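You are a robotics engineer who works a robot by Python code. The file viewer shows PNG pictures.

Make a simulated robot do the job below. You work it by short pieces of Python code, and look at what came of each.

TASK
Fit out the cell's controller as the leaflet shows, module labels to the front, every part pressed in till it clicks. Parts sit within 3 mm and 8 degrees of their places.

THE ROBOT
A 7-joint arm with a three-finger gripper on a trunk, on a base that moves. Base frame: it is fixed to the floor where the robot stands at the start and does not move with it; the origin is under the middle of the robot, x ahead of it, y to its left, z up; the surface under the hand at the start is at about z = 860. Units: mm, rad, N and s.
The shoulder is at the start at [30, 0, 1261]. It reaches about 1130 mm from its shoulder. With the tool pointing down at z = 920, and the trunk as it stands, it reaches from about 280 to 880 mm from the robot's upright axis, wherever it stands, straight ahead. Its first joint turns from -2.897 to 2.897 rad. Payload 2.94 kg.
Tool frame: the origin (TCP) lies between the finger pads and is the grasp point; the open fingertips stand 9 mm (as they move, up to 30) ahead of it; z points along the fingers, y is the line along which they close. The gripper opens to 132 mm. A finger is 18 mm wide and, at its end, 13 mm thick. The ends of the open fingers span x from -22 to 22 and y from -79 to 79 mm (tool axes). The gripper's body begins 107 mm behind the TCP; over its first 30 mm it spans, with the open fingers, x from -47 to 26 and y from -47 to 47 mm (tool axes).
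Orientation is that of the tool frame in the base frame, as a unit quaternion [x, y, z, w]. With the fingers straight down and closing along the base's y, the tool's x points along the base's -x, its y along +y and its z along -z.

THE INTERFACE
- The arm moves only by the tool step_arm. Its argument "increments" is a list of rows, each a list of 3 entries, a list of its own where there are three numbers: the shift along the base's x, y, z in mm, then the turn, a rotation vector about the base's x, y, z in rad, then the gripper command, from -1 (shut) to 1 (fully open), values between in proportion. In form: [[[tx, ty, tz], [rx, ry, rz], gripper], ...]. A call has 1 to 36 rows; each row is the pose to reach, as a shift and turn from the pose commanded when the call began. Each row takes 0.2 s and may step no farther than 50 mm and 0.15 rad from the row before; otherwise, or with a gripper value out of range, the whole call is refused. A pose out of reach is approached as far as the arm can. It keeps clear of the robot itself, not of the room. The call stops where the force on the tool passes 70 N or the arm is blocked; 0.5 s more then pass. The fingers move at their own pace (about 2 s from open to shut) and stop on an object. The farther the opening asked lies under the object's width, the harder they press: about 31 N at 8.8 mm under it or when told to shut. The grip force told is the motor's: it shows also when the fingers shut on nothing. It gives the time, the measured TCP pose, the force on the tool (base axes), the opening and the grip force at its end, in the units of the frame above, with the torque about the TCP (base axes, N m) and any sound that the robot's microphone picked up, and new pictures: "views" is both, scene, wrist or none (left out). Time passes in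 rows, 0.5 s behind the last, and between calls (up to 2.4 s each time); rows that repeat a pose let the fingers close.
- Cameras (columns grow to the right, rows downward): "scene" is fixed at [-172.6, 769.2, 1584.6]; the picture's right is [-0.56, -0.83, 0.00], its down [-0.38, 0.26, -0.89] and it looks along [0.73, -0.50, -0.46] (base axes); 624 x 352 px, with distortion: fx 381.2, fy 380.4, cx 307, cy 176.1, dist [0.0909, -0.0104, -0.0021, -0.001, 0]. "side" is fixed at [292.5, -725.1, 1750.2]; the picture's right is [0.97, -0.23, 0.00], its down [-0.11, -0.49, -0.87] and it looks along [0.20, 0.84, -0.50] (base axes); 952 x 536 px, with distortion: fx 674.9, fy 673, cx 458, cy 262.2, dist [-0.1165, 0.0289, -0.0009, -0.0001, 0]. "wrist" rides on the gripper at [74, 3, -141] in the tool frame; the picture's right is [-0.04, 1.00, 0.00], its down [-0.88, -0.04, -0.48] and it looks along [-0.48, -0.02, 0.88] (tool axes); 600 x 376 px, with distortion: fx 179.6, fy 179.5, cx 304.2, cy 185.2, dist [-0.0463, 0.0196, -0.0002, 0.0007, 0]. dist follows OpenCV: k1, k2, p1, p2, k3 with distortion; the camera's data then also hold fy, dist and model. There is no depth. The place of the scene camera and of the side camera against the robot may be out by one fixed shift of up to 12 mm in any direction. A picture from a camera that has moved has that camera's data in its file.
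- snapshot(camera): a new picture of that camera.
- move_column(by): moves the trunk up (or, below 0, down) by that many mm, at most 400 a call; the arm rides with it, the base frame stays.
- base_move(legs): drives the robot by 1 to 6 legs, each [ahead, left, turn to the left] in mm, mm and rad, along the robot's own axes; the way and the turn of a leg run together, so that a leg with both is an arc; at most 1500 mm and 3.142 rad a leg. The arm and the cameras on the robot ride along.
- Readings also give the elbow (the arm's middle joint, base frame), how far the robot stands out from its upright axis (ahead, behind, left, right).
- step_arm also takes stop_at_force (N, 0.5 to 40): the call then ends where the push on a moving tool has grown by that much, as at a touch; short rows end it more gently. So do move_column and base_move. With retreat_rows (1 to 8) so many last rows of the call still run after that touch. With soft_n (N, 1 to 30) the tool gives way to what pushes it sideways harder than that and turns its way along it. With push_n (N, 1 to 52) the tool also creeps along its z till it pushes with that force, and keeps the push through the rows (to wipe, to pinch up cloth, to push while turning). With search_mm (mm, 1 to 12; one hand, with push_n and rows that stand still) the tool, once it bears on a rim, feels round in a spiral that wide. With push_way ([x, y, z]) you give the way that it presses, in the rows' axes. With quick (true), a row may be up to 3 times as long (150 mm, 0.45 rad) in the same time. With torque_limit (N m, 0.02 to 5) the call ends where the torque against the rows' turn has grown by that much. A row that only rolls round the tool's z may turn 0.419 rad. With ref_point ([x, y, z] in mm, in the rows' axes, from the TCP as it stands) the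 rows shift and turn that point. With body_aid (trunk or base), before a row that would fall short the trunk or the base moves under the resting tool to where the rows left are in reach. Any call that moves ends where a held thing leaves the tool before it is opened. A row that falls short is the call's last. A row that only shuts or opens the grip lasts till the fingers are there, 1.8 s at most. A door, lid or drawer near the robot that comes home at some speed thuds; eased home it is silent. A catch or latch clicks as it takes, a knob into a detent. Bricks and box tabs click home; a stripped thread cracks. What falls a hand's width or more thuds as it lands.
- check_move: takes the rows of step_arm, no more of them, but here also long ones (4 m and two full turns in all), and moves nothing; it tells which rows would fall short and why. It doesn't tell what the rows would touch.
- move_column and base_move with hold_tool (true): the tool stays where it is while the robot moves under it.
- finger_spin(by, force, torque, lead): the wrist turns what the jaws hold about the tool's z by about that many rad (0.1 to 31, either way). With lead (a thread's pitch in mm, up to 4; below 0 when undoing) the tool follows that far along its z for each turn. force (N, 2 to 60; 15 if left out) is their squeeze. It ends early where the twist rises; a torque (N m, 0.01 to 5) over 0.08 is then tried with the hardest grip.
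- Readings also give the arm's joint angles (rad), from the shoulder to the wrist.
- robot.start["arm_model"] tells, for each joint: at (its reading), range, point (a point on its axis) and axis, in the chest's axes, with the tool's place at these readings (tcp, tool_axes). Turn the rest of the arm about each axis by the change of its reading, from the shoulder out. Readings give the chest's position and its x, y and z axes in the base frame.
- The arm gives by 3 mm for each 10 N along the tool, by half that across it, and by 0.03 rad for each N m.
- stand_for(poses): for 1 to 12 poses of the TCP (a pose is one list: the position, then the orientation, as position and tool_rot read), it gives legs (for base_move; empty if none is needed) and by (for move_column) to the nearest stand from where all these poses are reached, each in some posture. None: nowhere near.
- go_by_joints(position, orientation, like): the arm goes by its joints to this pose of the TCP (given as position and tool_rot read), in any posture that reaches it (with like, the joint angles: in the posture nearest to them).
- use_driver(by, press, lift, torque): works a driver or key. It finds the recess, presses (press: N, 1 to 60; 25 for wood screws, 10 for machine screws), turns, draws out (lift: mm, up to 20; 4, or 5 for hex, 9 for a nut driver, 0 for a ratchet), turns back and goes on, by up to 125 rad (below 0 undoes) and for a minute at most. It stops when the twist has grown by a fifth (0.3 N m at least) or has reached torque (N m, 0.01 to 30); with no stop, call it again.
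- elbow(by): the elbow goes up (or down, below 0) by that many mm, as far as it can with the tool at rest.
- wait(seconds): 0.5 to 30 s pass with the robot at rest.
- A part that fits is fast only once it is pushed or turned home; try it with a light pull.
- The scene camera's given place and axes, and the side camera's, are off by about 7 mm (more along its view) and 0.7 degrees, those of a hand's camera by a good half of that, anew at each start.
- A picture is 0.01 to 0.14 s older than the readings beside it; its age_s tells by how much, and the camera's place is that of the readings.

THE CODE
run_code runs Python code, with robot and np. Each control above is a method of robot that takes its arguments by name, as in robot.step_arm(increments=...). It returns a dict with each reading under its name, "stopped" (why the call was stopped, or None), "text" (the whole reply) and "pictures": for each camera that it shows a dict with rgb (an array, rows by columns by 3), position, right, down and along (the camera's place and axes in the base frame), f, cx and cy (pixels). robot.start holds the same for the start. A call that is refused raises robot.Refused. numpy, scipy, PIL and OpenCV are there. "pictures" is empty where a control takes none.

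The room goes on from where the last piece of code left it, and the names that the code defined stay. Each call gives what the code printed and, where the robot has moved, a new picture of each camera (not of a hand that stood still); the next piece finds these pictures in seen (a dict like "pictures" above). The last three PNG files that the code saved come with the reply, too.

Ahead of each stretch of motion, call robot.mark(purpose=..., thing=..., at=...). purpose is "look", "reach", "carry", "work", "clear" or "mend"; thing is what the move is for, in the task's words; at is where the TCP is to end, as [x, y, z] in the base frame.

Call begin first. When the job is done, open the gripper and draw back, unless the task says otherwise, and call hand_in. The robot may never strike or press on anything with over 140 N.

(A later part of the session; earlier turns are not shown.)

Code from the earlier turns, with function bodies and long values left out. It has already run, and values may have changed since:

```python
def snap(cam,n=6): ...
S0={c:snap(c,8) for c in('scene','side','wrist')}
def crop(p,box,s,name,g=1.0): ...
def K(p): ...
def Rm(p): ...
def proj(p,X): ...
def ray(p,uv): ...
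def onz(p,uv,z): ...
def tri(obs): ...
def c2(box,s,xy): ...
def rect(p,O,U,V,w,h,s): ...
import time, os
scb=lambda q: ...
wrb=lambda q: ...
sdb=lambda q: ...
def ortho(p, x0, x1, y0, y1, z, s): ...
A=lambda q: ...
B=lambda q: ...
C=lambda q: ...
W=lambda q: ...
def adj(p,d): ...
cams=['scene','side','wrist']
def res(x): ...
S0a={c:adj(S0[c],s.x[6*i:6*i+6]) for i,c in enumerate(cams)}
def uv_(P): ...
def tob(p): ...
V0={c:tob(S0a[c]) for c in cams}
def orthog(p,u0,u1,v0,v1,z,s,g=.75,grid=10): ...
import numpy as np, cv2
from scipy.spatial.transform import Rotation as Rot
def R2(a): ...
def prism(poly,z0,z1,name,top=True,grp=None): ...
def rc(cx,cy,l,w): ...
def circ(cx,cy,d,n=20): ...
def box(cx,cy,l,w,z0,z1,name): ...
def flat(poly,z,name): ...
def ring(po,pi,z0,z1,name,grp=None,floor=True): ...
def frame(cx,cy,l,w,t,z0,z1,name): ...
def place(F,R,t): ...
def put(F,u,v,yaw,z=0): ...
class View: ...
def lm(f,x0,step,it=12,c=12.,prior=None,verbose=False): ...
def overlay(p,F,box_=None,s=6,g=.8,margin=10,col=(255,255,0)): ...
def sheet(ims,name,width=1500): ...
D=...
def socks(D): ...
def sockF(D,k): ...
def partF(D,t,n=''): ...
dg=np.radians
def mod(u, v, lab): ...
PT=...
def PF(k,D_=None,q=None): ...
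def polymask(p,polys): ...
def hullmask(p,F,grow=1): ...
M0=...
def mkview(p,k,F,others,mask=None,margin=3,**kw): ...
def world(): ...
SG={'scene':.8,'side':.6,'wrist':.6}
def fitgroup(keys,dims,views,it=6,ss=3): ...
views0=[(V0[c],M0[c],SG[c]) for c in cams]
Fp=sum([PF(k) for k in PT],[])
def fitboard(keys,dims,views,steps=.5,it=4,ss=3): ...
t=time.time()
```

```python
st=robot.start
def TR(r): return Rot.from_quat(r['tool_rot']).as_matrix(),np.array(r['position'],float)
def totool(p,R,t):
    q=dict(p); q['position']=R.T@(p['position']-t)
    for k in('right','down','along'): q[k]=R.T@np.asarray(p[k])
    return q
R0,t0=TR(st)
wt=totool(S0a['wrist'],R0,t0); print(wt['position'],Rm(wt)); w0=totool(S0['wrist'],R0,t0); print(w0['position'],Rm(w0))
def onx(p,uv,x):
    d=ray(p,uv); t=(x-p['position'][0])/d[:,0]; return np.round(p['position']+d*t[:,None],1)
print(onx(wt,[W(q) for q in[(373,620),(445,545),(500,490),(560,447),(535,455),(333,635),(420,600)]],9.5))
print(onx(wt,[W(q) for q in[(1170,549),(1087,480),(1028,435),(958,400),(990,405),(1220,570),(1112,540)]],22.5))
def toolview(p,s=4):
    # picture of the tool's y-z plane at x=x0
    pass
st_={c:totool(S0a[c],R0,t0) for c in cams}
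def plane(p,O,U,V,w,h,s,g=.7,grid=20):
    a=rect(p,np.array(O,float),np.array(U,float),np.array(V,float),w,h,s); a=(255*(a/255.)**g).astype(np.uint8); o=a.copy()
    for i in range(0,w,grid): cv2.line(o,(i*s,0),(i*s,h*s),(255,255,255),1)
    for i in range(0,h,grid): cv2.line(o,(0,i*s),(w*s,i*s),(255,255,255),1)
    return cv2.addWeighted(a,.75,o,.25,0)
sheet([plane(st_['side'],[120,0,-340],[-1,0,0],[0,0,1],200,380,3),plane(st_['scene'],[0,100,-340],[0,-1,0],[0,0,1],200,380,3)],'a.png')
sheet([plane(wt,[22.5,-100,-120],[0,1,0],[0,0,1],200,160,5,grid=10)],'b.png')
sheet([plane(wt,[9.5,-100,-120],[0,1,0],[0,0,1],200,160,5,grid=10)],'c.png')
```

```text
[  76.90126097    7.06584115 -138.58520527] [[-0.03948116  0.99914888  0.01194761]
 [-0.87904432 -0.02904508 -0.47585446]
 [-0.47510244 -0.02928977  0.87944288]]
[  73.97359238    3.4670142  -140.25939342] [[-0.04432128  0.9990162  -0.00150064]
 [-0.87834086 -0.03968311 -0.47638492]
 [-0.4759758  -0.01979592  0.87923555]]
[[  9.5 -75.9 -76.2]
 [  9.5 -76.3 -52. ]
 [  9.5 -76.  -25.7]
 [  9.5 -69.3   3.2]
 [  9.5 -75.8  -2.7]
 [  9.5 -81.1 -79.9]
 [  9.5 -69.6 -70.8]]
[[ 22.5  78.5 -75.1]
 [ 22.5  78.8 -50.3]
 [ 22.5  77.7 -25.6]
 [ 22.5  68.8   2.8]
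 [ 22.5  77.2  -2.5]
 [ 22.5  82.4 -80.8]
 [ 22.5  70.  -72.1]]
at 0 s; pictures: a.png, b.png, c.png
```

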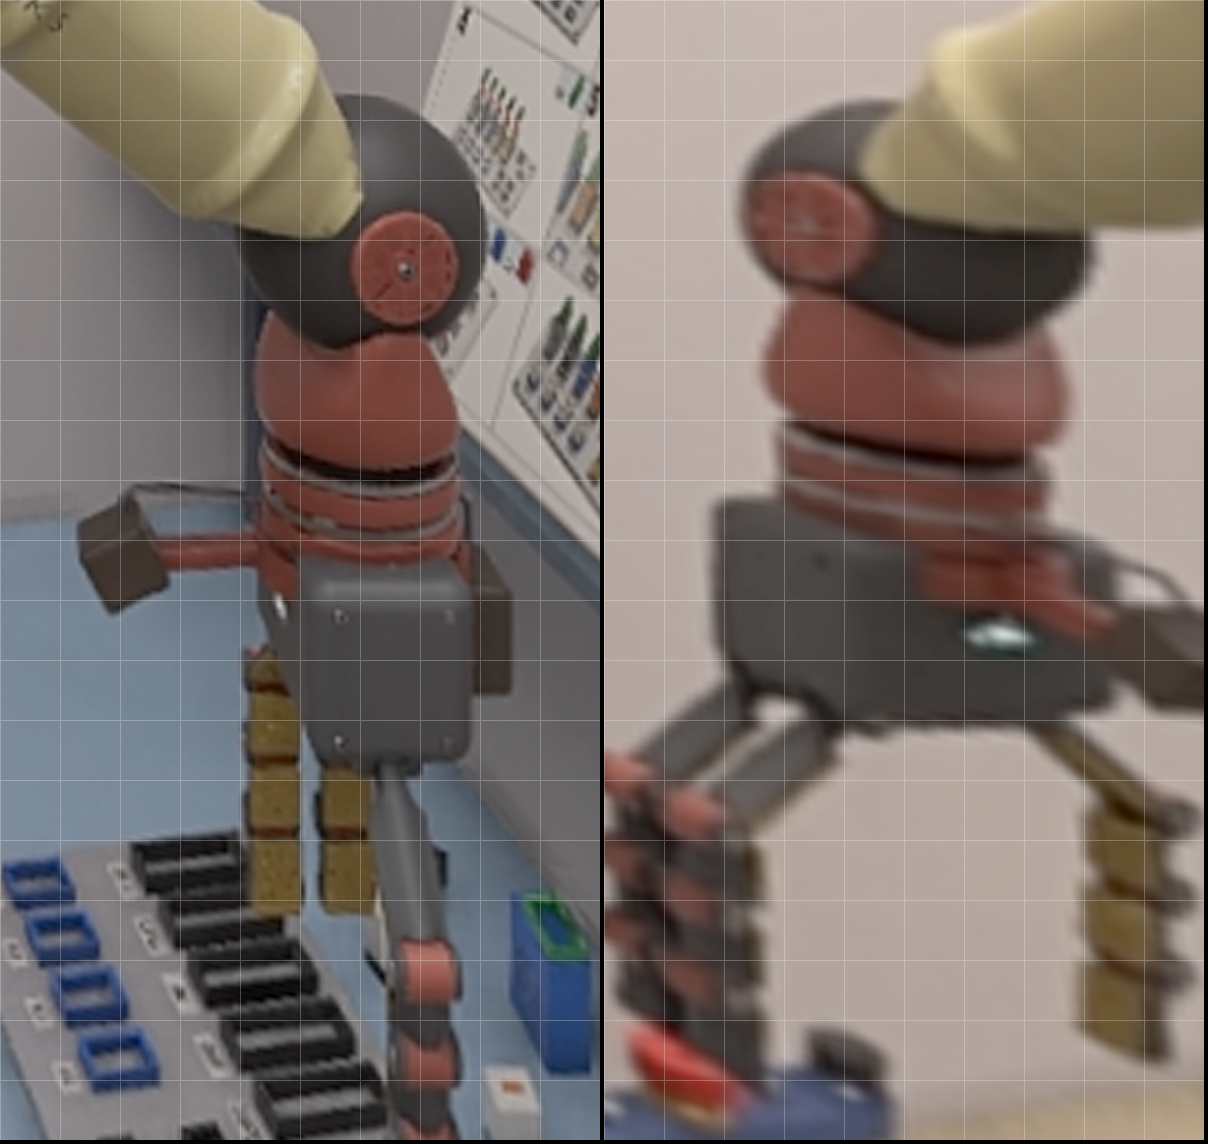

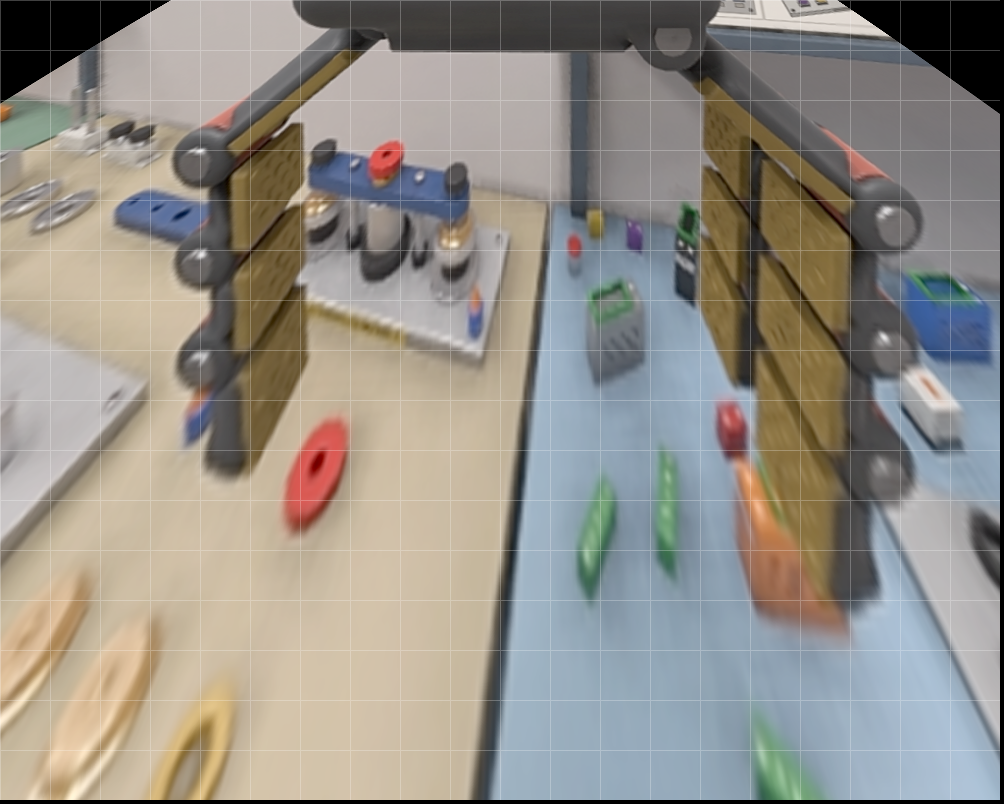

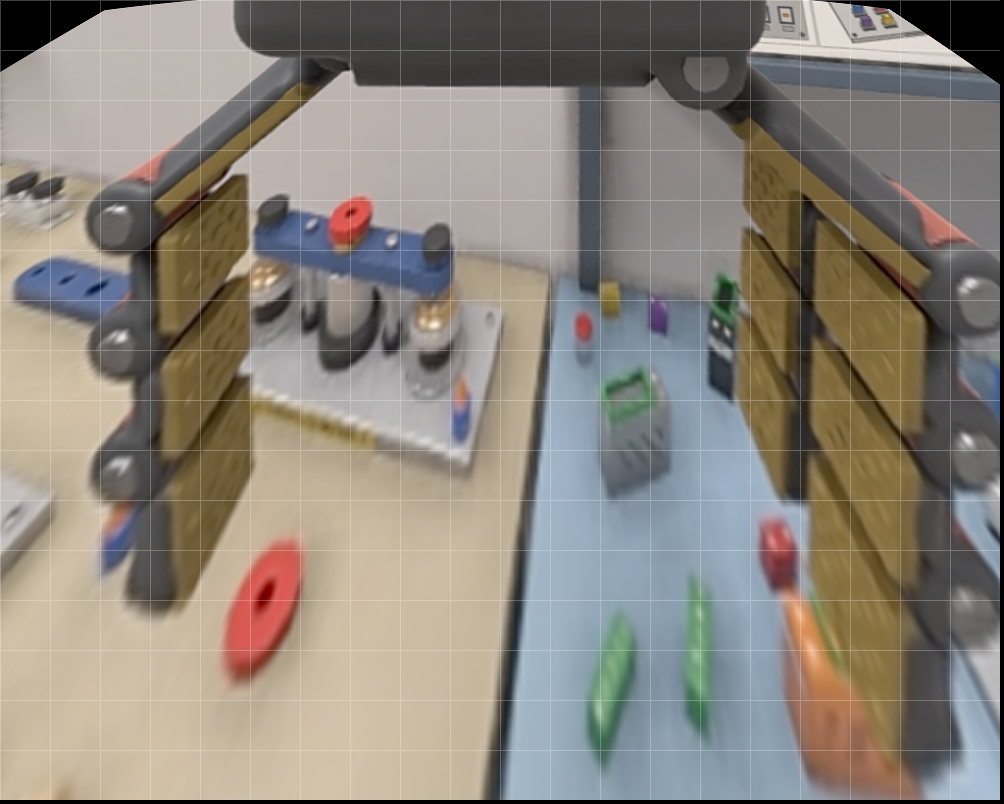

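```python
ims=[orthog(V0[c],740,860,-70,80,861,5,g=.6) for c in cams]
sheet(ims,'a.png',1520)
post=box(812,-32,22,22,861,1191,'post'); shelf=box(765,440,140,992,1191,1203,'sh'); bench=box(644,440,360,992,840,861,'be')
sheet([overlay(V0['side'],post+shelf+bench,(540,220,700,460),s=5,g=.6),overlay(V0['scene'],post+shelf+bench,(260,105,340,225),s=9,g=.6)],'b.png',1600)
sheet([overlay(V0['wrist'],post+shelf+bench,(300,190,420,310),s=9,g=.6)],'c.png',1600)
```

```text
at 0 s; pictures: a.png, b.png, c.png
```

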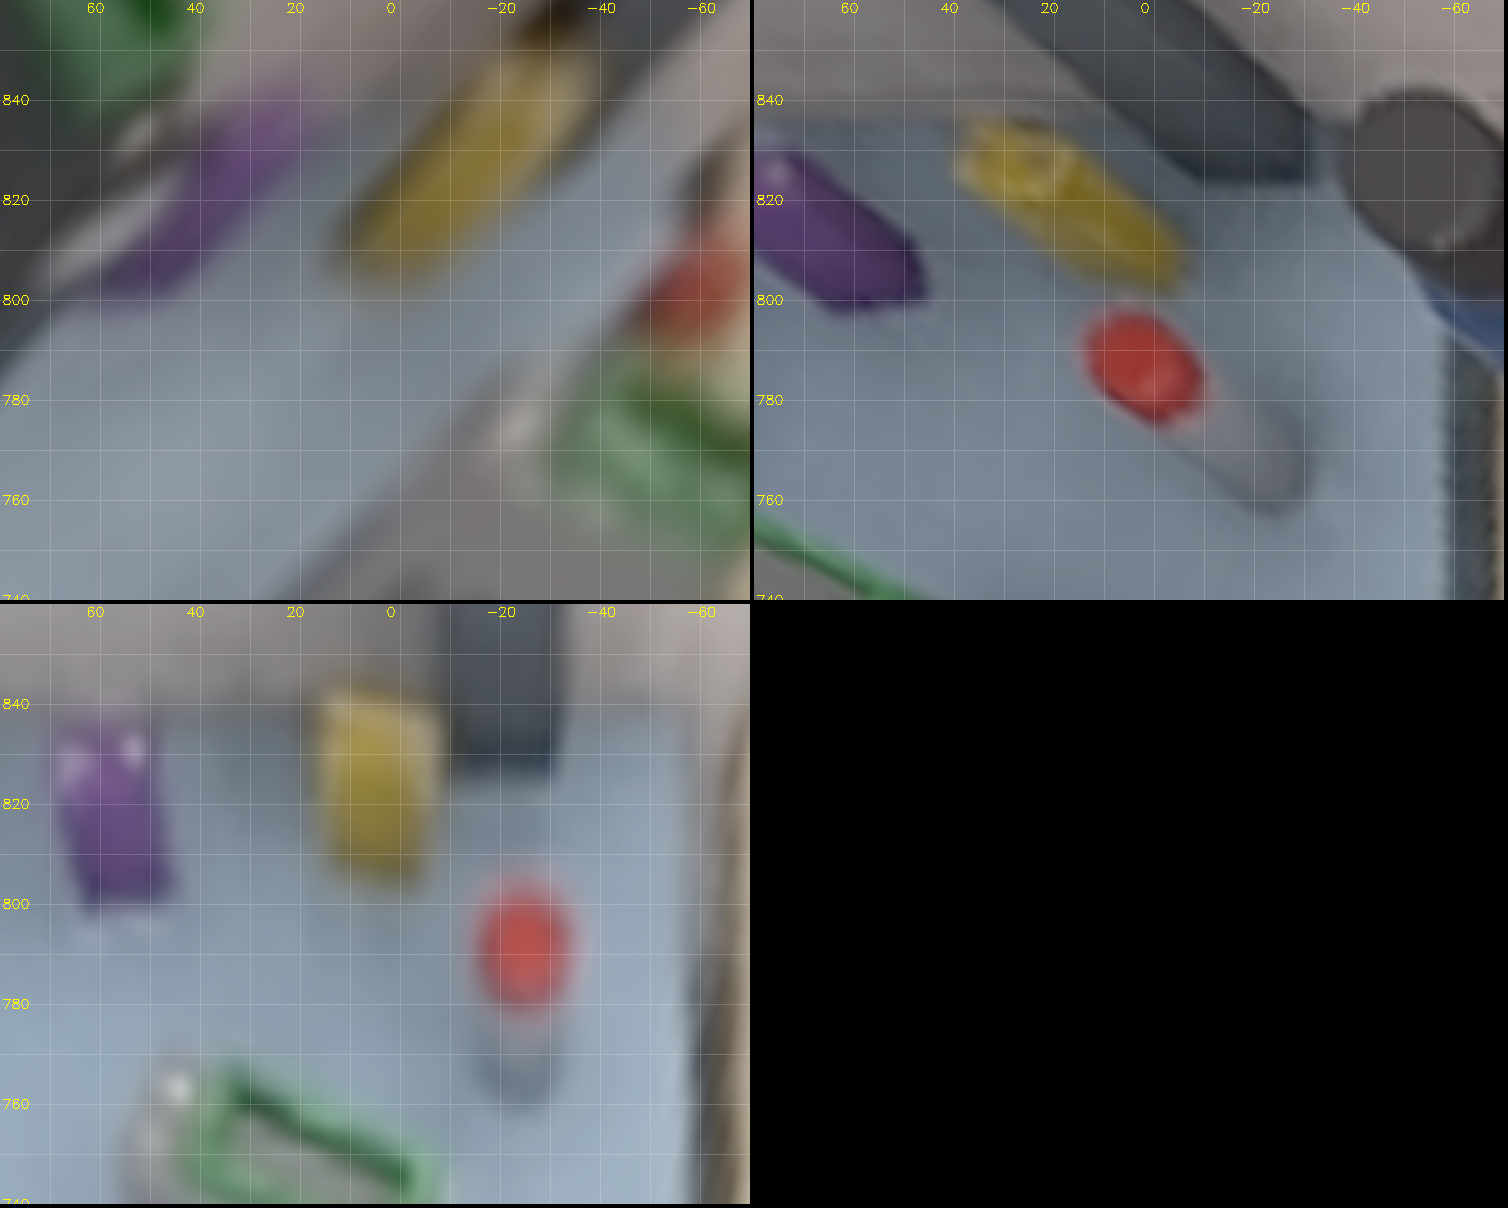

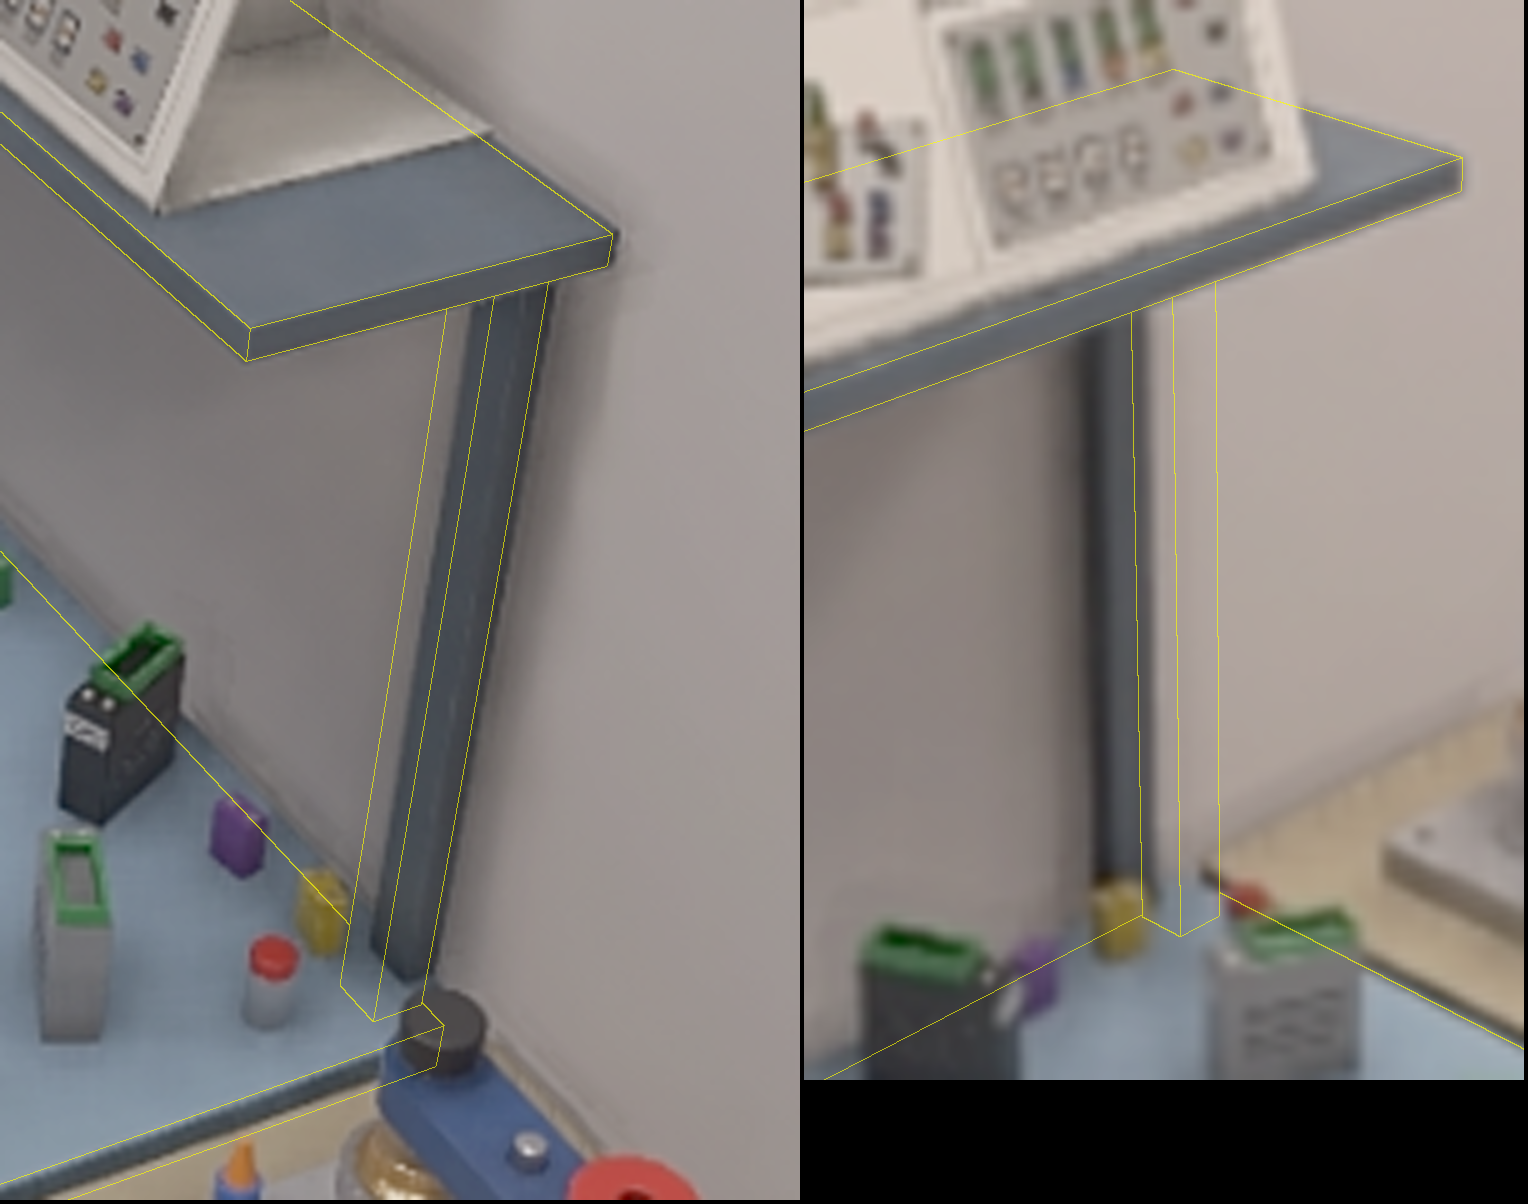

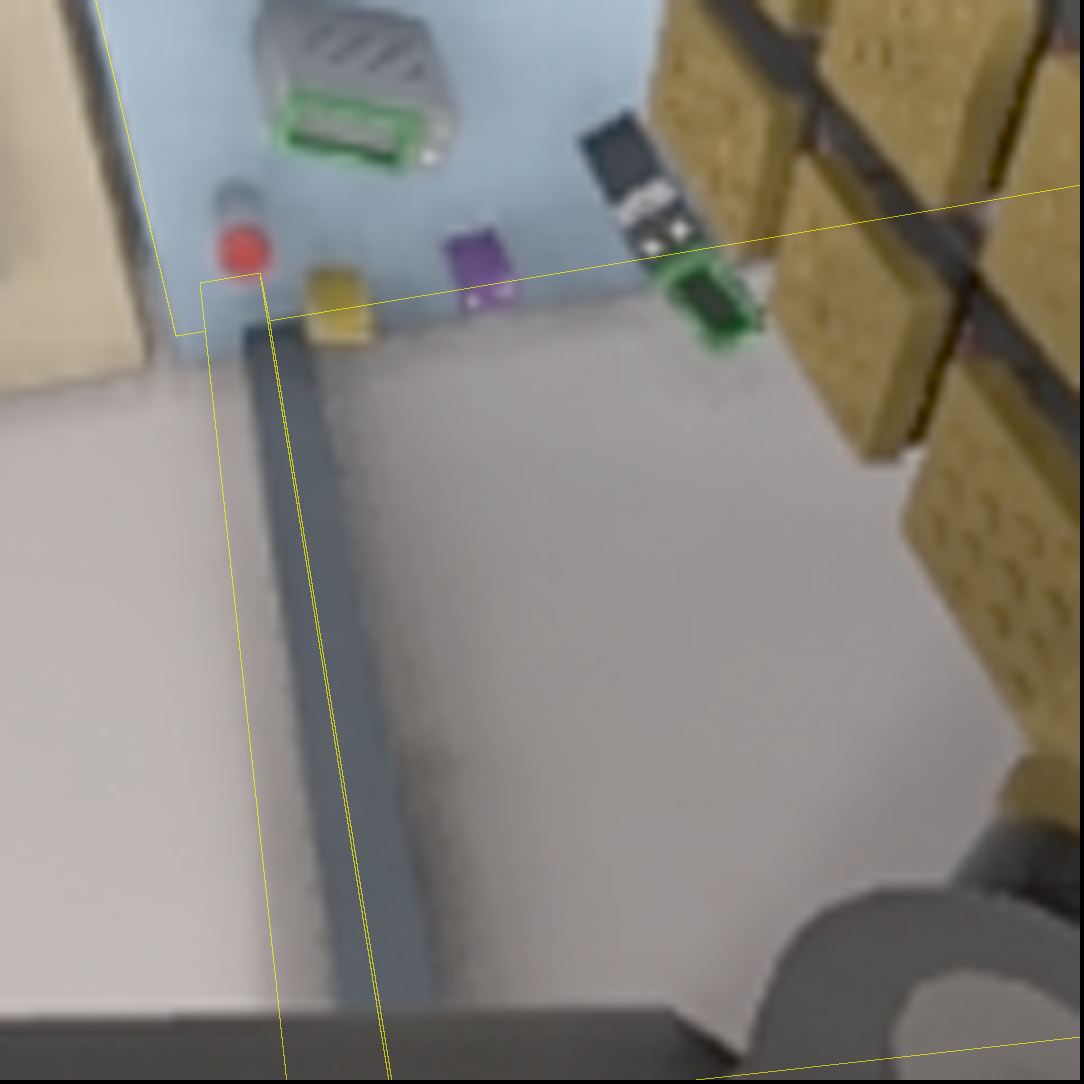

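```python
lib2=r'''
def tipz(w): return 9-37+np.sqrt(57.5**2-(w/2+11-33)**2) if TIP is None else TIP(w)
def boxpts(x0,x1,y0,y1,z0,z1,d=5):
    g=[np.linspace(a,b,max(2,int(np.ceil(abs(b-a)/d))+1)) for a,b in((x0,x1),(y0,y1),(z0,z1))]
    P=np.stack(np.meshgrid(*g,indexing='ij'),-1); m=np.ones(P.shape[:3],bool); m[1:-1,1:-1,1:-1]=False; return P[m]
_hc={}
def handpts(w):
    "points with radii, tool axes: fingers, then body, then wrist"
    key=(round(w,1),round(float(tipz(w)),1))
    if key in _hc: return _hc[key]
    t=tipz(w); Fg=[];Bd=[]
    a=lambda L,P,r:L.append(np.c_[np.atleast_2d(P),np.full(len(np.atleast_2d(P)),r)])
    for x,s in((0,-1),(13,1),(-13,1)):
        a(Fg,boxpts(x-9,x+9,s*w/2,s*(w/2+13),t-84,t,4.5),0)
        for dz in(28.5,54,79): a(Fg,[[x+dx,s*(w/2+11),t-dz] for dx in(-6,0,6)],7.5)
        a(Bd,np.linspace([x,s*(w/2+11),t-79],[x,s*33,-107],6),10)
    a(Bd,boxpts(-26,26,-47,47,-168,-107,10),0); a(Bd,boxpts(-47,-26,-20,20,-160,-107,10),0)
    a(Bd,[[84,3,-153]],21); a(Bd,np.linspace([30,0,-160],[75,0,-160],4),10)
    Wr=[]; a(Wr,[[0,0,z] for z in(-175,-190,-205,-220,-235)],37); a(Wr,[[0,0,-268]],44)
    _hc[key]=[np.concatenate(L) for L in(Fg,Bd,Wr)]; return _hc[key]
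def sdbox(P,b):
    u,v,yaw,l,w,z0,z1=b; c,s=np.cos(yaw),np.sin(yaw); dx=P[:,0]-u; dy=P[:,1]-v
    q=np.stack([np.abs(c*dx+s*dy)-l/2,np.abs(-s*dx+c*dy)-w/2,np.abs(P[:,2]-(z0+z1)/2)-(z1-z0)/2],1)
    return np.linalg.norm(np.maximum(q,0),axis=1)+np.minimum(q.max(1),0)-P[:,3]
def size(k):
    return {'m':(D['Ml'],D['Mw'],D['Mh']+D['Hh']),'p':(D['Pl'],D['Pw'],D['Ph']),'r':(D['Rl'],D['Rw'],D['Rh']),'f':(D['Fl'],D['Fw'],D['Fh']),'b':(D['Bd'],D['Bd'],D['Bh']),'u':(D['Ul'],D['Uw'],D['Uh'])}[k[0]]
def sockpos(s):
    a,b=socks(D)[s]; return R2(D['byaw'])@[a,b,0]+[D['bu'],D['bv'],D['zb']]
def goal(k):
    s=SLOT[k]
    if s[0]=='H': return np.r_[sockpos('M'+s[1])+R2(D['byaw'])@[D['Ho'],0,D['Mh']],D['byaw']]
    return np.r_[sockpos(s),D['byaw']+(np.pi/2 if s[0] in'FU' else 0)]
def env(done,skip=()):
    zt=D['zt']; dz=zt-861
    E={'bench':(650,440,0,372,992,zt-25,zt),'wall':(936,400,0,200,3000,0,2500),'shelf':(765,440,0,140,992,1191+dz,1203+dz),'leaf':(770,218,0,136,420,1203+dz,1260+dz),'post':(830,-20,0,12,24,zt,1191),
       'board':(D['bu'],D['bv'],D['byaw'],184,328,zt,D['zb']),'rig':(745,-230,0,100,250,zt,zt+135)}
    for s in socks(D):
        q={'M':'m','K':'r','F':'f','U':'u','C':'c'}[s[0]]; p=sockpos(s); l,w=(D['cd'],D['cd']) if q=='c' else (D[q+'l'],D[q+'w'])
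        E[s]=(p[0],p[1],D['byaw'],l,w,p[2],p[2]+D[q+'h'])
    for k in PT:
        l,w,h=size(k)
        if k in done: g=goal(k); E[k]=(g[0],g[1],g[3],l,w,g[2],g[2]+h)
        else: E[k]=(*PT[k],l,w,zt,zt+h)
    return {k:b for k,b in E.items() if k not in skip}
def toolR(psi,th):
    h=np.array([np.cos(psi),np.sin(psi),0]); up=np.array([0,0,1.]); z=-np.cos(th)*up-np.sin(th)*h; x=np.cos(th)*h-np.sin(th)*up
    return np.stack([x,np.cross(z,x),z],1)
def clear(R,t,w,E,slope=None,extra=None):
    "least gaps of fingers, body and wrist with forearm (and of a held part)"
    out=[]; H=[np.c_[h[:,:3]@R.T+t,h[:,3]] for h in handpts(w)]
    wc=t-268*R[:,2]; d=np.r_[BASE-wc[:2],0]; d/=np.linalg.norm(d); sl=SLOPE if slope is None else slope; d=d*np.cos(sl)+[0,0,np.sin(sl)]
    H[2]=np.r_[H[2],np.c_[wc+np.outer([45,60,80,110,150,200],d),[38,42,42,42,42,42]]]
    if extra is not None: H.append(np.c_[extra@R.T+t,np.zeros(len(extra))])
    for P in H:
        c=P[:,:3].mean(0); rad=np.linalg.norm(P[:,:3]-c,axis=1).max()+P[:,3].max(); best=(99,'')
        for k,b in E.items():
            if sdbox(np.r_[c,rad][None],b)[0]>best[0]: continue
            dd=sdbox(P,b).min()
            if dd<best[0]: best=(round(float(dd),1),k)
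        out.append(best)
    return out
'''
TIP=None; exec(lib2)
BASE=np.array([36.,197.]); SLOPE=dg(30)
SLOT={'mg':'M0','mk':'M1','mb':'M2','mo':'M3','my':'M4','p1':'H0','p2':'H1','p3':'H2','p4':'H3','p5':'H4','bat':'C','usb':'U','rA':'K3','rB':'K1','rC':'K2','rD':'K0','fr':'F0','fb':'F1','fy':'F2','fp':'F3'}
ORDER=['mg','mk','mb','mo','my','p1','p2','p3','p4','p5','bat','usb','rD','rB','rC','rA','fr','fb','fy','fp']
print([(w,round(tipz(w),1)) for w in(132,100,70,56,40,22,11,0)])
wrap=lambda a:(a+np.pi)%(2*np.pi)-np.pi
def grip(k,pose,a,th,hz,h0=0.):
    "tool pose for part k at pose (u,v,z,yaw); a: camera's heading in the part's axes; hz: height of the fingertips' middle"
    l,w,h=size(k); wd=w if abs(np.cos(a))>.7 else l
    R=toolR(pose[3]+a,th); tip=np.array(pose[:3])+[h0*np.cos(pose[3]+a),h0*np.sin(pose[3]+a),hz]
    return R,tip-R[:,2]*tipz(wd),wd
HZ={'m':33,'p':11,'r':17,'f':14,'b':17,'u':16}
for i,k in enumerate(ORDER):
    done=ORDER[:i]; E=env(done,[k]); P0=[PT[k][0],PT[k][1],D['zt'],PT[k][2]]; print('==',k,np.round(P0[:2]),round(np.degrees(PT[k][2])))
    for a in(0,90,180,270):
        psi=np.degrees(wrap(PT[k][2]+dg(a)-np.pi))
        for sgn in(1,-1):
            for th in range(0,46,2):
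                hz=HZ[k[0]]+(0 if k[0]=='m' else 8*np.sin(dg(th)))
                R,t,wd=grip(k,P0,dg(a),dg(sgn*th),hz); c=clear(R,t,wd+10,E)
                if c[2][0]>=20: break
            else: continue
            if th==0 and sgn<0: continue
            s=''
            for fl in([0] if k[0]=='m' else [0,np.pi]):
                g=goal(k); g[3]+=fl; R,t,wd=grip(k,g,dg(a),dg(sgn*th),hz); c2_=clear(R,t,wd+6,E)
                s+=' | put cam %d %s'%(np.degrees(wrap(g[3]+dg(a)-np.pi)),c2_)
            if abs(psi)<135: print(' a',a,'cam',round(psi),'lean',sgn*th,c,s)
```

```text
a 270 cam -12 lean 0 [(14.3, 'p1'), (69.9, 'rA'), (99, '')]  | put cam 90 [(13.2, 'mo'), (45.4, 'mo'), (17.8, 'shelf')]
== p1 [510.   2.] -54
 a 0 cam 126 lean 0 [(9.8, 'bench'), (78.8, 'bench'), (99, '')]  | put cam -179 [(3.8, 'mg'), (48.8, 'shelf'), (19.1, 'shelf')] | put cam 0 [(3.8, 'mg'), (62.5, 'shelf'), (19.1, 'shelf')]
 a 180 cam -54 lean 0 [(9.8, 'bench'), (78.8, 'bench'), (99, '')]  | put cam 0 [(3.8, 'mg'), (62.5, 'shelf'), (19.1, 'shelf')] | put cam -179 [(3.8, 'mg'), (48.8, 'shelf'), (19.1, 'shelf')]
 a 270 cam 36 lean 0 [(10.8, 'bench'), (79.8, 'bench'), (99, '')]  | put cam 90 [(4.4, 'mg'), (53.5, 'shelf'), (19.1, 'shelf')] | put cam -89 [(4.4, 'mg'), (53.5, 'shelf'), (19.1, 'shelf')]
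== p2 [572.  94.] -66
 a 0 cam 114 lean 0 [(9.8, 'bench'), (60.7, 'rA'), (81.7, 'shelf')]  | put cam -179 [(3.8, 'mk'), (48.8, 'shelf'), (19.0, 'shelf')] | put cam 0 [(3.8, 'mk'), (58.8, 'p1'), (19.0, 'shelf')]
 a 180 cam -66 lean 0 [(9.8, 'bench'), (69.2, 'p3'), (81.7, 'shelf')]  | put cam 0 [(3.8, 'mk'), (58.8, 'p1'), (19.0, 'shelf')] | put cam -179 [(3.8, 'mk'), (48.8, 'shelf'), (19.0, 'shelf')]
 a 270 cam 24 lean 0 [(10.8, 'bench'), (52.9, 'rA'), (81.3, 'shelf')]  | put cam 90 [(4.4, 'mk'), (53.5, 'shelf'), (19.0, 'shelf')] | put cam -89 [(4.4, 'mk'), (53.5, 'shelf'), (19.0, 'shelf')]
== p3 [634.  50.] 19
 a 90 cam -71 lean 0 [(10.8, 'bench'), (60.6, 'fr'), (21.2, 'shelf')]  | put cam -89 [(4.4, 'mb'), (53.4, 'shelf'), (19.0, 'leaf')] | put cam 90 [(4.4, 'mb'), (53.4, 'shelf'), (19.0, 'leaf')]
 a 180 cam 19 lean 0 [(9.8, 'bench'), (59.1, 'p4'), (21.9, 'shelf')]  | put cam 0 [(3.8, 'mb'), (58.8, 'p2'), (19.0, 'leaf')] | put cam -179 [(3.8, 'mb'), (48.8, 'shelf'), (19.0, 'leaf')]
 a 270 cam 109 lean 0 [(10.8, 'bench'), (60.0, 'p4'), (21.2, 'shelf')]  | put cam 90 [(4.4, 'mb'), (53.4, 'shelf'), (19.0, 'leaf')] | put cam -89 [(4.4, 'mb'), (53.4, 'shelf'), (19.0, 'leaf')]
== p4 [615.  -2.] 34
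 a 90 cam -56 lean 0 [(10.8, 'bench'), (79.8, 'bench'), (38.7, 'shelf')]  | put cam -89 [(4.4, 'mo'), (53.4, 'shelf'), (18.9, 'leaf')] | put cam 90 [(4.4, 'mo'), (53.4, 'shelf'), (18.9, 'leaf')]
 a 180 cam 34 lean 0 [(9.8, 'bench'), (78.8, 'bench'), (39.2, 'shelf')]  | put cam 0 [(3.8, 'mo'), (58.8, 'p3'), (18.9, 'leaf')] | put cam -179 [(3.8, 'mo'), (48.8, 'shelf'), (18.9, 'leaf')]
 a 270 cam 124 lean 0 [(10.8, 'bench'), (54.2, 'rig'), (38.7, 'shelf')]  | put cam 90 [(4.4, 'mo'), (53.4, 'shelf'), (18.9, 'leaf')] | put cam -89 [(4.4, 'mo'), (53.4, 'shelf'), (18.9, 'leaf')]
== p5 [800. 256.] 98
 a 90 cam 8 lean 30 [(3.8, 'bench'), (36.1, 'rB'), (27.4, 'shelf')]  | put cam -89 [(2.0, 'my'), (45.0, 'p4'), (12.0, 'shelf')] | put cam 90 [(2.0, 'my'), (62.7, 'shelf'), (11.6, 'shelf')]
== bat [766. -24.] 0
 a 90 cam -90 lean -28 [(8.2, 'fy'), (-17.1, 'rig'), (24.4, 'shelf')]  | put cam -89 [(1.5, 'C'), (64.5, 'my'), (10.2, 'shelf')] | put cam 90 [(-9.6, 'my'), (-6.7, 'p5'), (10.5, 'shelf')]
 a 180 cam 0 lean 26 [(10.0, 'bench'), (34.2, 'rig'), (29.4, 'shelf')]  | put cam 0 [(1.7, 'C'), (16.8, 'p5'), (99, '')] | put cam -179 [(1.7, 'C'), (6.0, 'wall'), (-45.4, 'shelf')]
 a 270 cam 90 lean 28 [(9.6, 'bench'), (-14.9, 'rig'), (24.4, 'shelf')]  | put cam 90 [(1.5, 'C'), (62.1, 'p5'), (10.2, 'shelf')] | put cam -89 [(-0.3, 'p5'), (2.5, 'p5'), (10.5, 'shelf')]
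== usb [759. 471.] -50
 a 0 cam 130 lean -32 [(7.4, 'bench'), (28.7, 'p1'), (25.6, 'shelf')]  | put cam -89 [(2.5, 'U'), (67.3, 'bat'), (48.4, 'shelf')] | put cam 90 [(2.5, 'U'), (12.2, 'my'), (48.8, 'shelf')]
 a 180 cam -50 lean 32 [(7.4, 'bench'), (28.7, 'p1'), (25.6, 'shelf')]  | put cam 90 [(2.5, 'U'), (69.6, 'bat'), (48.4, 'shelf')] | put cam -89 [(2.5, 'U'), (4.8, 'p5'), (48.8, 'shelf')]
 a 270 cam 40 lean 28 [(8.7, 'bench'), (26.7, 'p4'), (20.5, 'shelf')]  | put cam -179 [(5.4, 'U'), (37.2, 'p5'), (-35.3, 'shelf')] | put cam 0 [(5.4, 'U'), (44.1, 'my'), (99, '')]
== rD [720. 425.] 5
 a 90 cam -85 lean 42 [(7.2, 'bench'), (17.5, 'mk'), (24.5, 'shelf')]  | put cam -89 [(1.6, 'K0'), (43.7, 'mg'), (99, '')] | put cam 90 [(1.6, 'K0'), (28.7, 'mk'), (85.2, 'p4')]
 a 180 cam 5 lean 18 [(11.9, 'bench'), (14.1, 'p2'), (27.9, 'shelf')]  | put cam 0 [(4.7, 'K0'), (72.5, 'mg'), (99, '')] | put cam -179 [(4.7, 'K0'), (28.1, 'mk'), (18.5, 'shelf')]
 a 270 cam 95 lean -42 [(7.2, 'bench'), (14.6, 'mg'), (24.5, 'shelf')]  | put cam 90 [(1.6, 'K0'), (46.7, 'mg'), (99, '')] | put cam -89 [(1.6, 'K0'), (26.0, 'mk'), (85.2, 'p4')]
== rB [717. 290.] 76
 a 0 cam -104 lean -34 [(8.2, 'rC'), (34.1, 'rC'), (21.5, 'shelf')]  | put cam -179 [(0.5, 'K1'), (51.1, 'rD'), (99, '')] | put cam 0 [(0.5, 'K1'), (10.4, 'mg'), (-1.9, 'shelf')]
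 a 90 cam -14 lean 18 [(12.2, 'bench'), (20.5, 'p5'), (29.0, 'shelf')]  | put cam -89 [(5.6, 'K1'), (33.7, 'mg'), (99, '')] | put cam 90 [(5.6, 'K1'), (37.5, 'mb'), (99, '')]
 a 180 cam 76 lean 34 [(4.2, 'board'), (31.0, 'bat'), (21.5, 'shelf')]  | put cam 0 [(0.5, 'K1'), (51.7, 'rD'), (99, '')] | put cam -179 [(0.5, 'K1'), (10.3, 'mb'), (-1.9, 'shelf')]
== rC [739. 225.] 30
 a 90 cam -60 lean 32 [(9.1, 'bench'), (17.3, 'p4'), (23.1, 'shelf')]  | put cam -89 [(3.0, 'K2'), (28.8, 'mk'), (99, '')] | put cam 90 [(3.0, 'K2'), (32.4, 'mo'), (99, '')]
 a 180 cam 30 lean 24 [(10.6, 'bench'), (49.2, 'bat'), (27.7, 'shelf')]  | put cam 0 [(3.2, 'K2'), (51.1, 'rB'), (99, '')] | put cam -179 [(3.2, 'K2'), (21.2, 'mo'), (-2.8, 'shelf')]
 a 270 cam 120 lean -32 [(9.1, 'bench'), (21.2, 'p5'), (23.1, 'shelf')]  | put cam 90 [(3.0, 'K2'), (32.4, 'mk'), (99, '')] | put cam -89 [(3.0, 'K2'), (28.8, 'mo'), (99, '')]
== rA [515. 150.] 148
 a 0 cam -32 lean 0 [(16.2, 'bench'), (78.4, 'board'), (99, '')]  | put cam -179 [(7.6, 'rC'), (49.3, 'my'), (99, '')] | put cam 0 [(7.6, 'rC'), (49.3, 'mb'), (99, '')]
 a 90 cam 58 lean 0 [(16.5, 'bench'), (79.6, 'board'), (99, '')]  | put cam -89 [(7.9, 'K3'), (37.3, 'mo'), (99, '')] | put cam 90 [(7.9, 'K3'), (37.2, 'mo'), (99, '')]
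 a 270 cam -122 lean 0 [(16.5, 'bench'), (84.4, 'board'), (99, '')]  | put cam 90 [(7.9, 'K3'), (37.2, 'mo'), (99, '')] | put cam -89 [(7.9, 'K3'), (37.3, 'mo'), (99, '')]
== fr [675. 113.] 72
 a 0 cam -108 lean 44 [(3.4, 'bench'), (34.8, 'fb'), (20.7, 'shelf')]  | put cam -89 [(-0.6, 'F0'), (10.7, 'mo'), (65.7, 'p2')] | put cam 90 [(-0.6, 'F0'), (40.2, 'usb'), (99, '')]
 a 0 cam -108 lean -22 [(7.6, 'bench'), (74.2, 'bench'), (23.4, 'shelf')]  | put cam -89 [(2.1, 'F0'), (35.9, 'my'), (88.4, 'shelf')] | put cam 90 [(2.1, 'F0'), (23.1, 'my'), (88.7, 'shelf')]
 a 90 cam -18 lean 10 [(10.7, 'bench'), (57.2, 'fb'), (28.3, 'shelf')]  | put cam 0 [(4.0, 'F0'), (41.6, 'my'), (99, '')] | put cam -179 [(4.0, 'F0'), (29.4, 'my'), (35.1, 'shelf')]
 a 180 cam 72 lean 22 [(7.6, 'bench'), (74.2, 'bench'), (23.4, 'shelf')]  | put cam 90 [(2.1, 'F0'), (41.3, 'my'), (88.4, 'shelf')] | put cam -89 [(2.1, 'F0'), (20.9, 'my'), (88.7, 'shelf')]
 a 180 cam 72 lean -44 [(3.4, 'bench'), (30.4, 'fb'), (20.7, 'shelf')]  | put cam 90 [(-0.6, 'F0'), (13.9, 'mo'), (65.7, 'p2')] | put cam -89 [(-0.6, 'F0'), (32.7, 'usb'), (99, '')]
== fb [683. 167.] 35
 a 90 cam -55 lean 16 [(9.3, 'bench'), (59.7, 'bat'), (21.2, 'shelf')]  | put cam 0 [(3.9, 'F1'), (56.4, 'my'), (99, '')] | put cam -179 [(3.9, 'F1'), (36.0, 'my'), (7.0, 'shelf')]
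 a 180 cam 35 lean 12 [(9.9, 'bench'), (73.3, 'usb'), (23.1, 'shelf')]  | put cam 90 [(2.9, 'F1'), (54.7, 'usb'), (86.3, 'shelf')] | put cam -89 [(2.9, 'F1'), (31.9, 'my'), (86.4, 'shelf')]
 a 270 cam 125 lean -16 [(9.3, 'bench'), (61.9, 'usb'), (21.2, 'shelf')]  | put cam -179 [(3.9, 'F1'), (57.4, 'fr'), (99, '')] | put cam 0 [(3.9, 'F1'), (30.2, 'my'), (7.0, 'shelf')]
== fy [808.   4.] 78
 a 90 cam -12 lean 30 [(3.9, 'wall'), (40.6, 'wall'), (20.4, 'shelf')]  | put cam 0 [(2.5, 'F2'), (64.8, 'rA'), (99, '')] | put cam -179 [(2.5, 'F2'), (38.2, 'my'), (5.4, 'shelf')]
== fp [803.  55.] 104
 a 90 cam 14 lean 30 [(6.2, 'bench'), (50.1, 'post'), (21.9, 'shelf')]  | put cam 0 [(2.5, 'F3'), (59.9, 'fy'), (99, '')] | put cam -179 [(2.5, 'F3'), (44.2, 'fb'), (5.4, 'shelf')]
at 0 s; pictures: none, as the robot has not moved
```

```python
def brief(r):
    return {k:r[k] for k in('stopped','time_s','position','tool_rot','wrist_force','moment','gripper_width','grasp_force','joint angles','elbow') if k in r}
robot.mark(purpose='reach',thing='grey 24 V module',at=[490,260,963])
r=robot.base_move(legs=[[0,200,0]]); print(r['text']); r1=r
S1={c:snap(c,6) for c in cams}
for c in cams: print(c,S1[c]['position'],S1[c]['along'])
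```

```text
time_s: 2.2
position: [490.2, 258.8, 1182.4]
tool_rot: [0.002, 1.0, -0.002, 0.0]
wrist_force: [-0.2, 0.3, -0.9]
moment: [-0.01, -0.03, 0.01]
gripper_width: 132.2
grasp_force: 0.0
joint angles: [-0.129, 0.035, 0.272, 1.96, -0.002, 0.874, 0.131]
elbow: [144.7, 216.8, 1685.4]
trunk travel left (down, up): [-325.0, 215.0]
robot x, y, heading: [-0.4, 198.8, -0.011]
stands out: [546.0, 270.0, 278.0, 270.0]
chest position: [4.8, 203.5, 1260.0]
chest axes: [[1.0, -0.0032, -0.0035], [0.0032, 1.0, -0.002], [0.0036, 0.002, 1.0]]
scene [-172.6  769.2 1584.6] [ 0.7334 -0.502  -0.4584]
side [ 292.5 -725.1 1750.2] [ 0.1952  0.8447 -0.4984]
wrist [ 416.2  264.2 1323.2] [ 0.4722 -0.026  -0.8811]
at 2 s; pictures: scene, wrist, side
```

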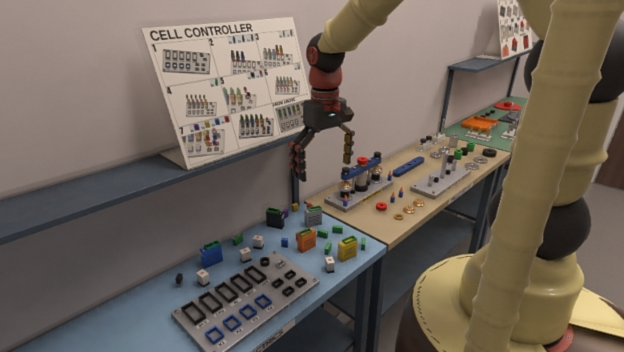

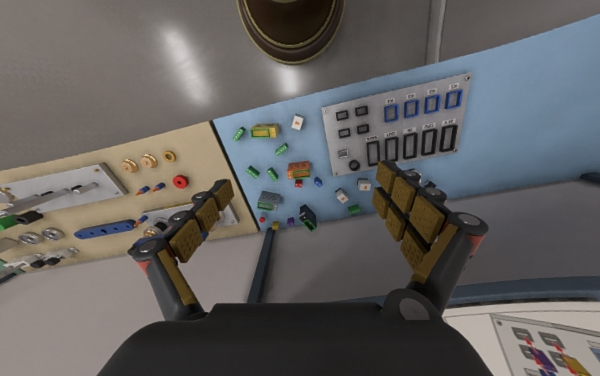

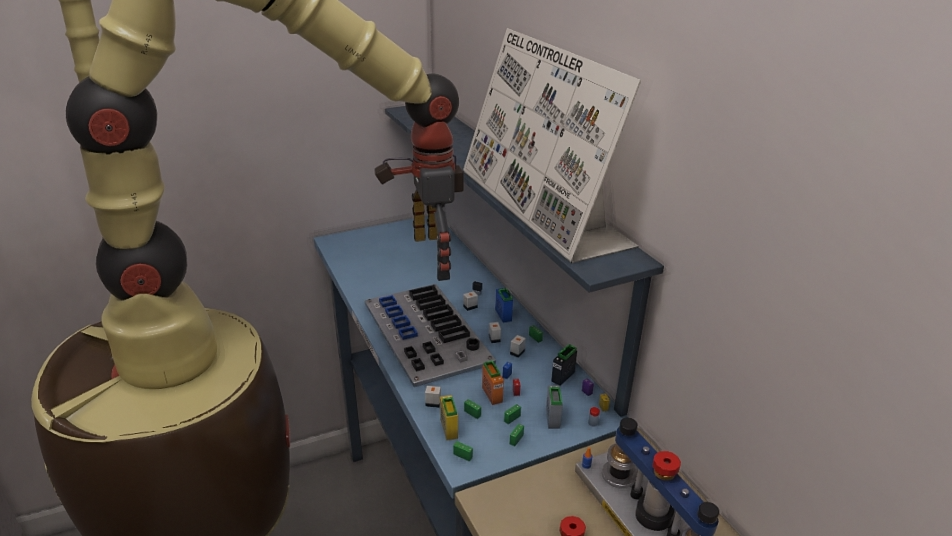

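```python
LOG=[]
def wshot(r,n=4):
    p=snap('wrist',n); LOG.append(dict(p=p,r=brief(r))); return p
LOG.append(dict(p=S0['wrist'],r=brief(st))); LOG.append(dict(p=S1['wrist'],r=brief(r1)))
r=robot.move_column(by=-220); print(r['text']); r2=r
p=wshot(r); S2={c:snap(c,6) for c in('scene','side')}
crop(p,(100,0,600,300),3,'a.png')
```

```text
time_s: 5.4
position: [489.7, 258.2, 962.0]
tool_rot: [0.002, 1.0, -0.001, 0.0]
wrist_force: [-0.6, -0.7, 0.1]
moment: [0.0, 0.0, 0.0]
gripper_width: 132.2
grasp_force: 0.1
joint angles: [-0.127, 0.03, 0.281, 1.953, -0.002, 0.876, 0.129]
elbow: [144.3, 212.8, 1467.2]
trunk travel left (down, up): [-105.0, 435.0]
robot x, y, heading: [-0.4, 198.6, -0.011]
stands out: [545.0, 270.0, 276.0, 270.0]
chest position: [4.5, 201.3, 1041.9]
chest axes: [[1.0, -0.0034, -0.0034], [0.0034, 1.0, -0.0013], [0.0034, 0.0013, 1.0]]
at 5 s; pictures: scene, wrist, side, a.png
```

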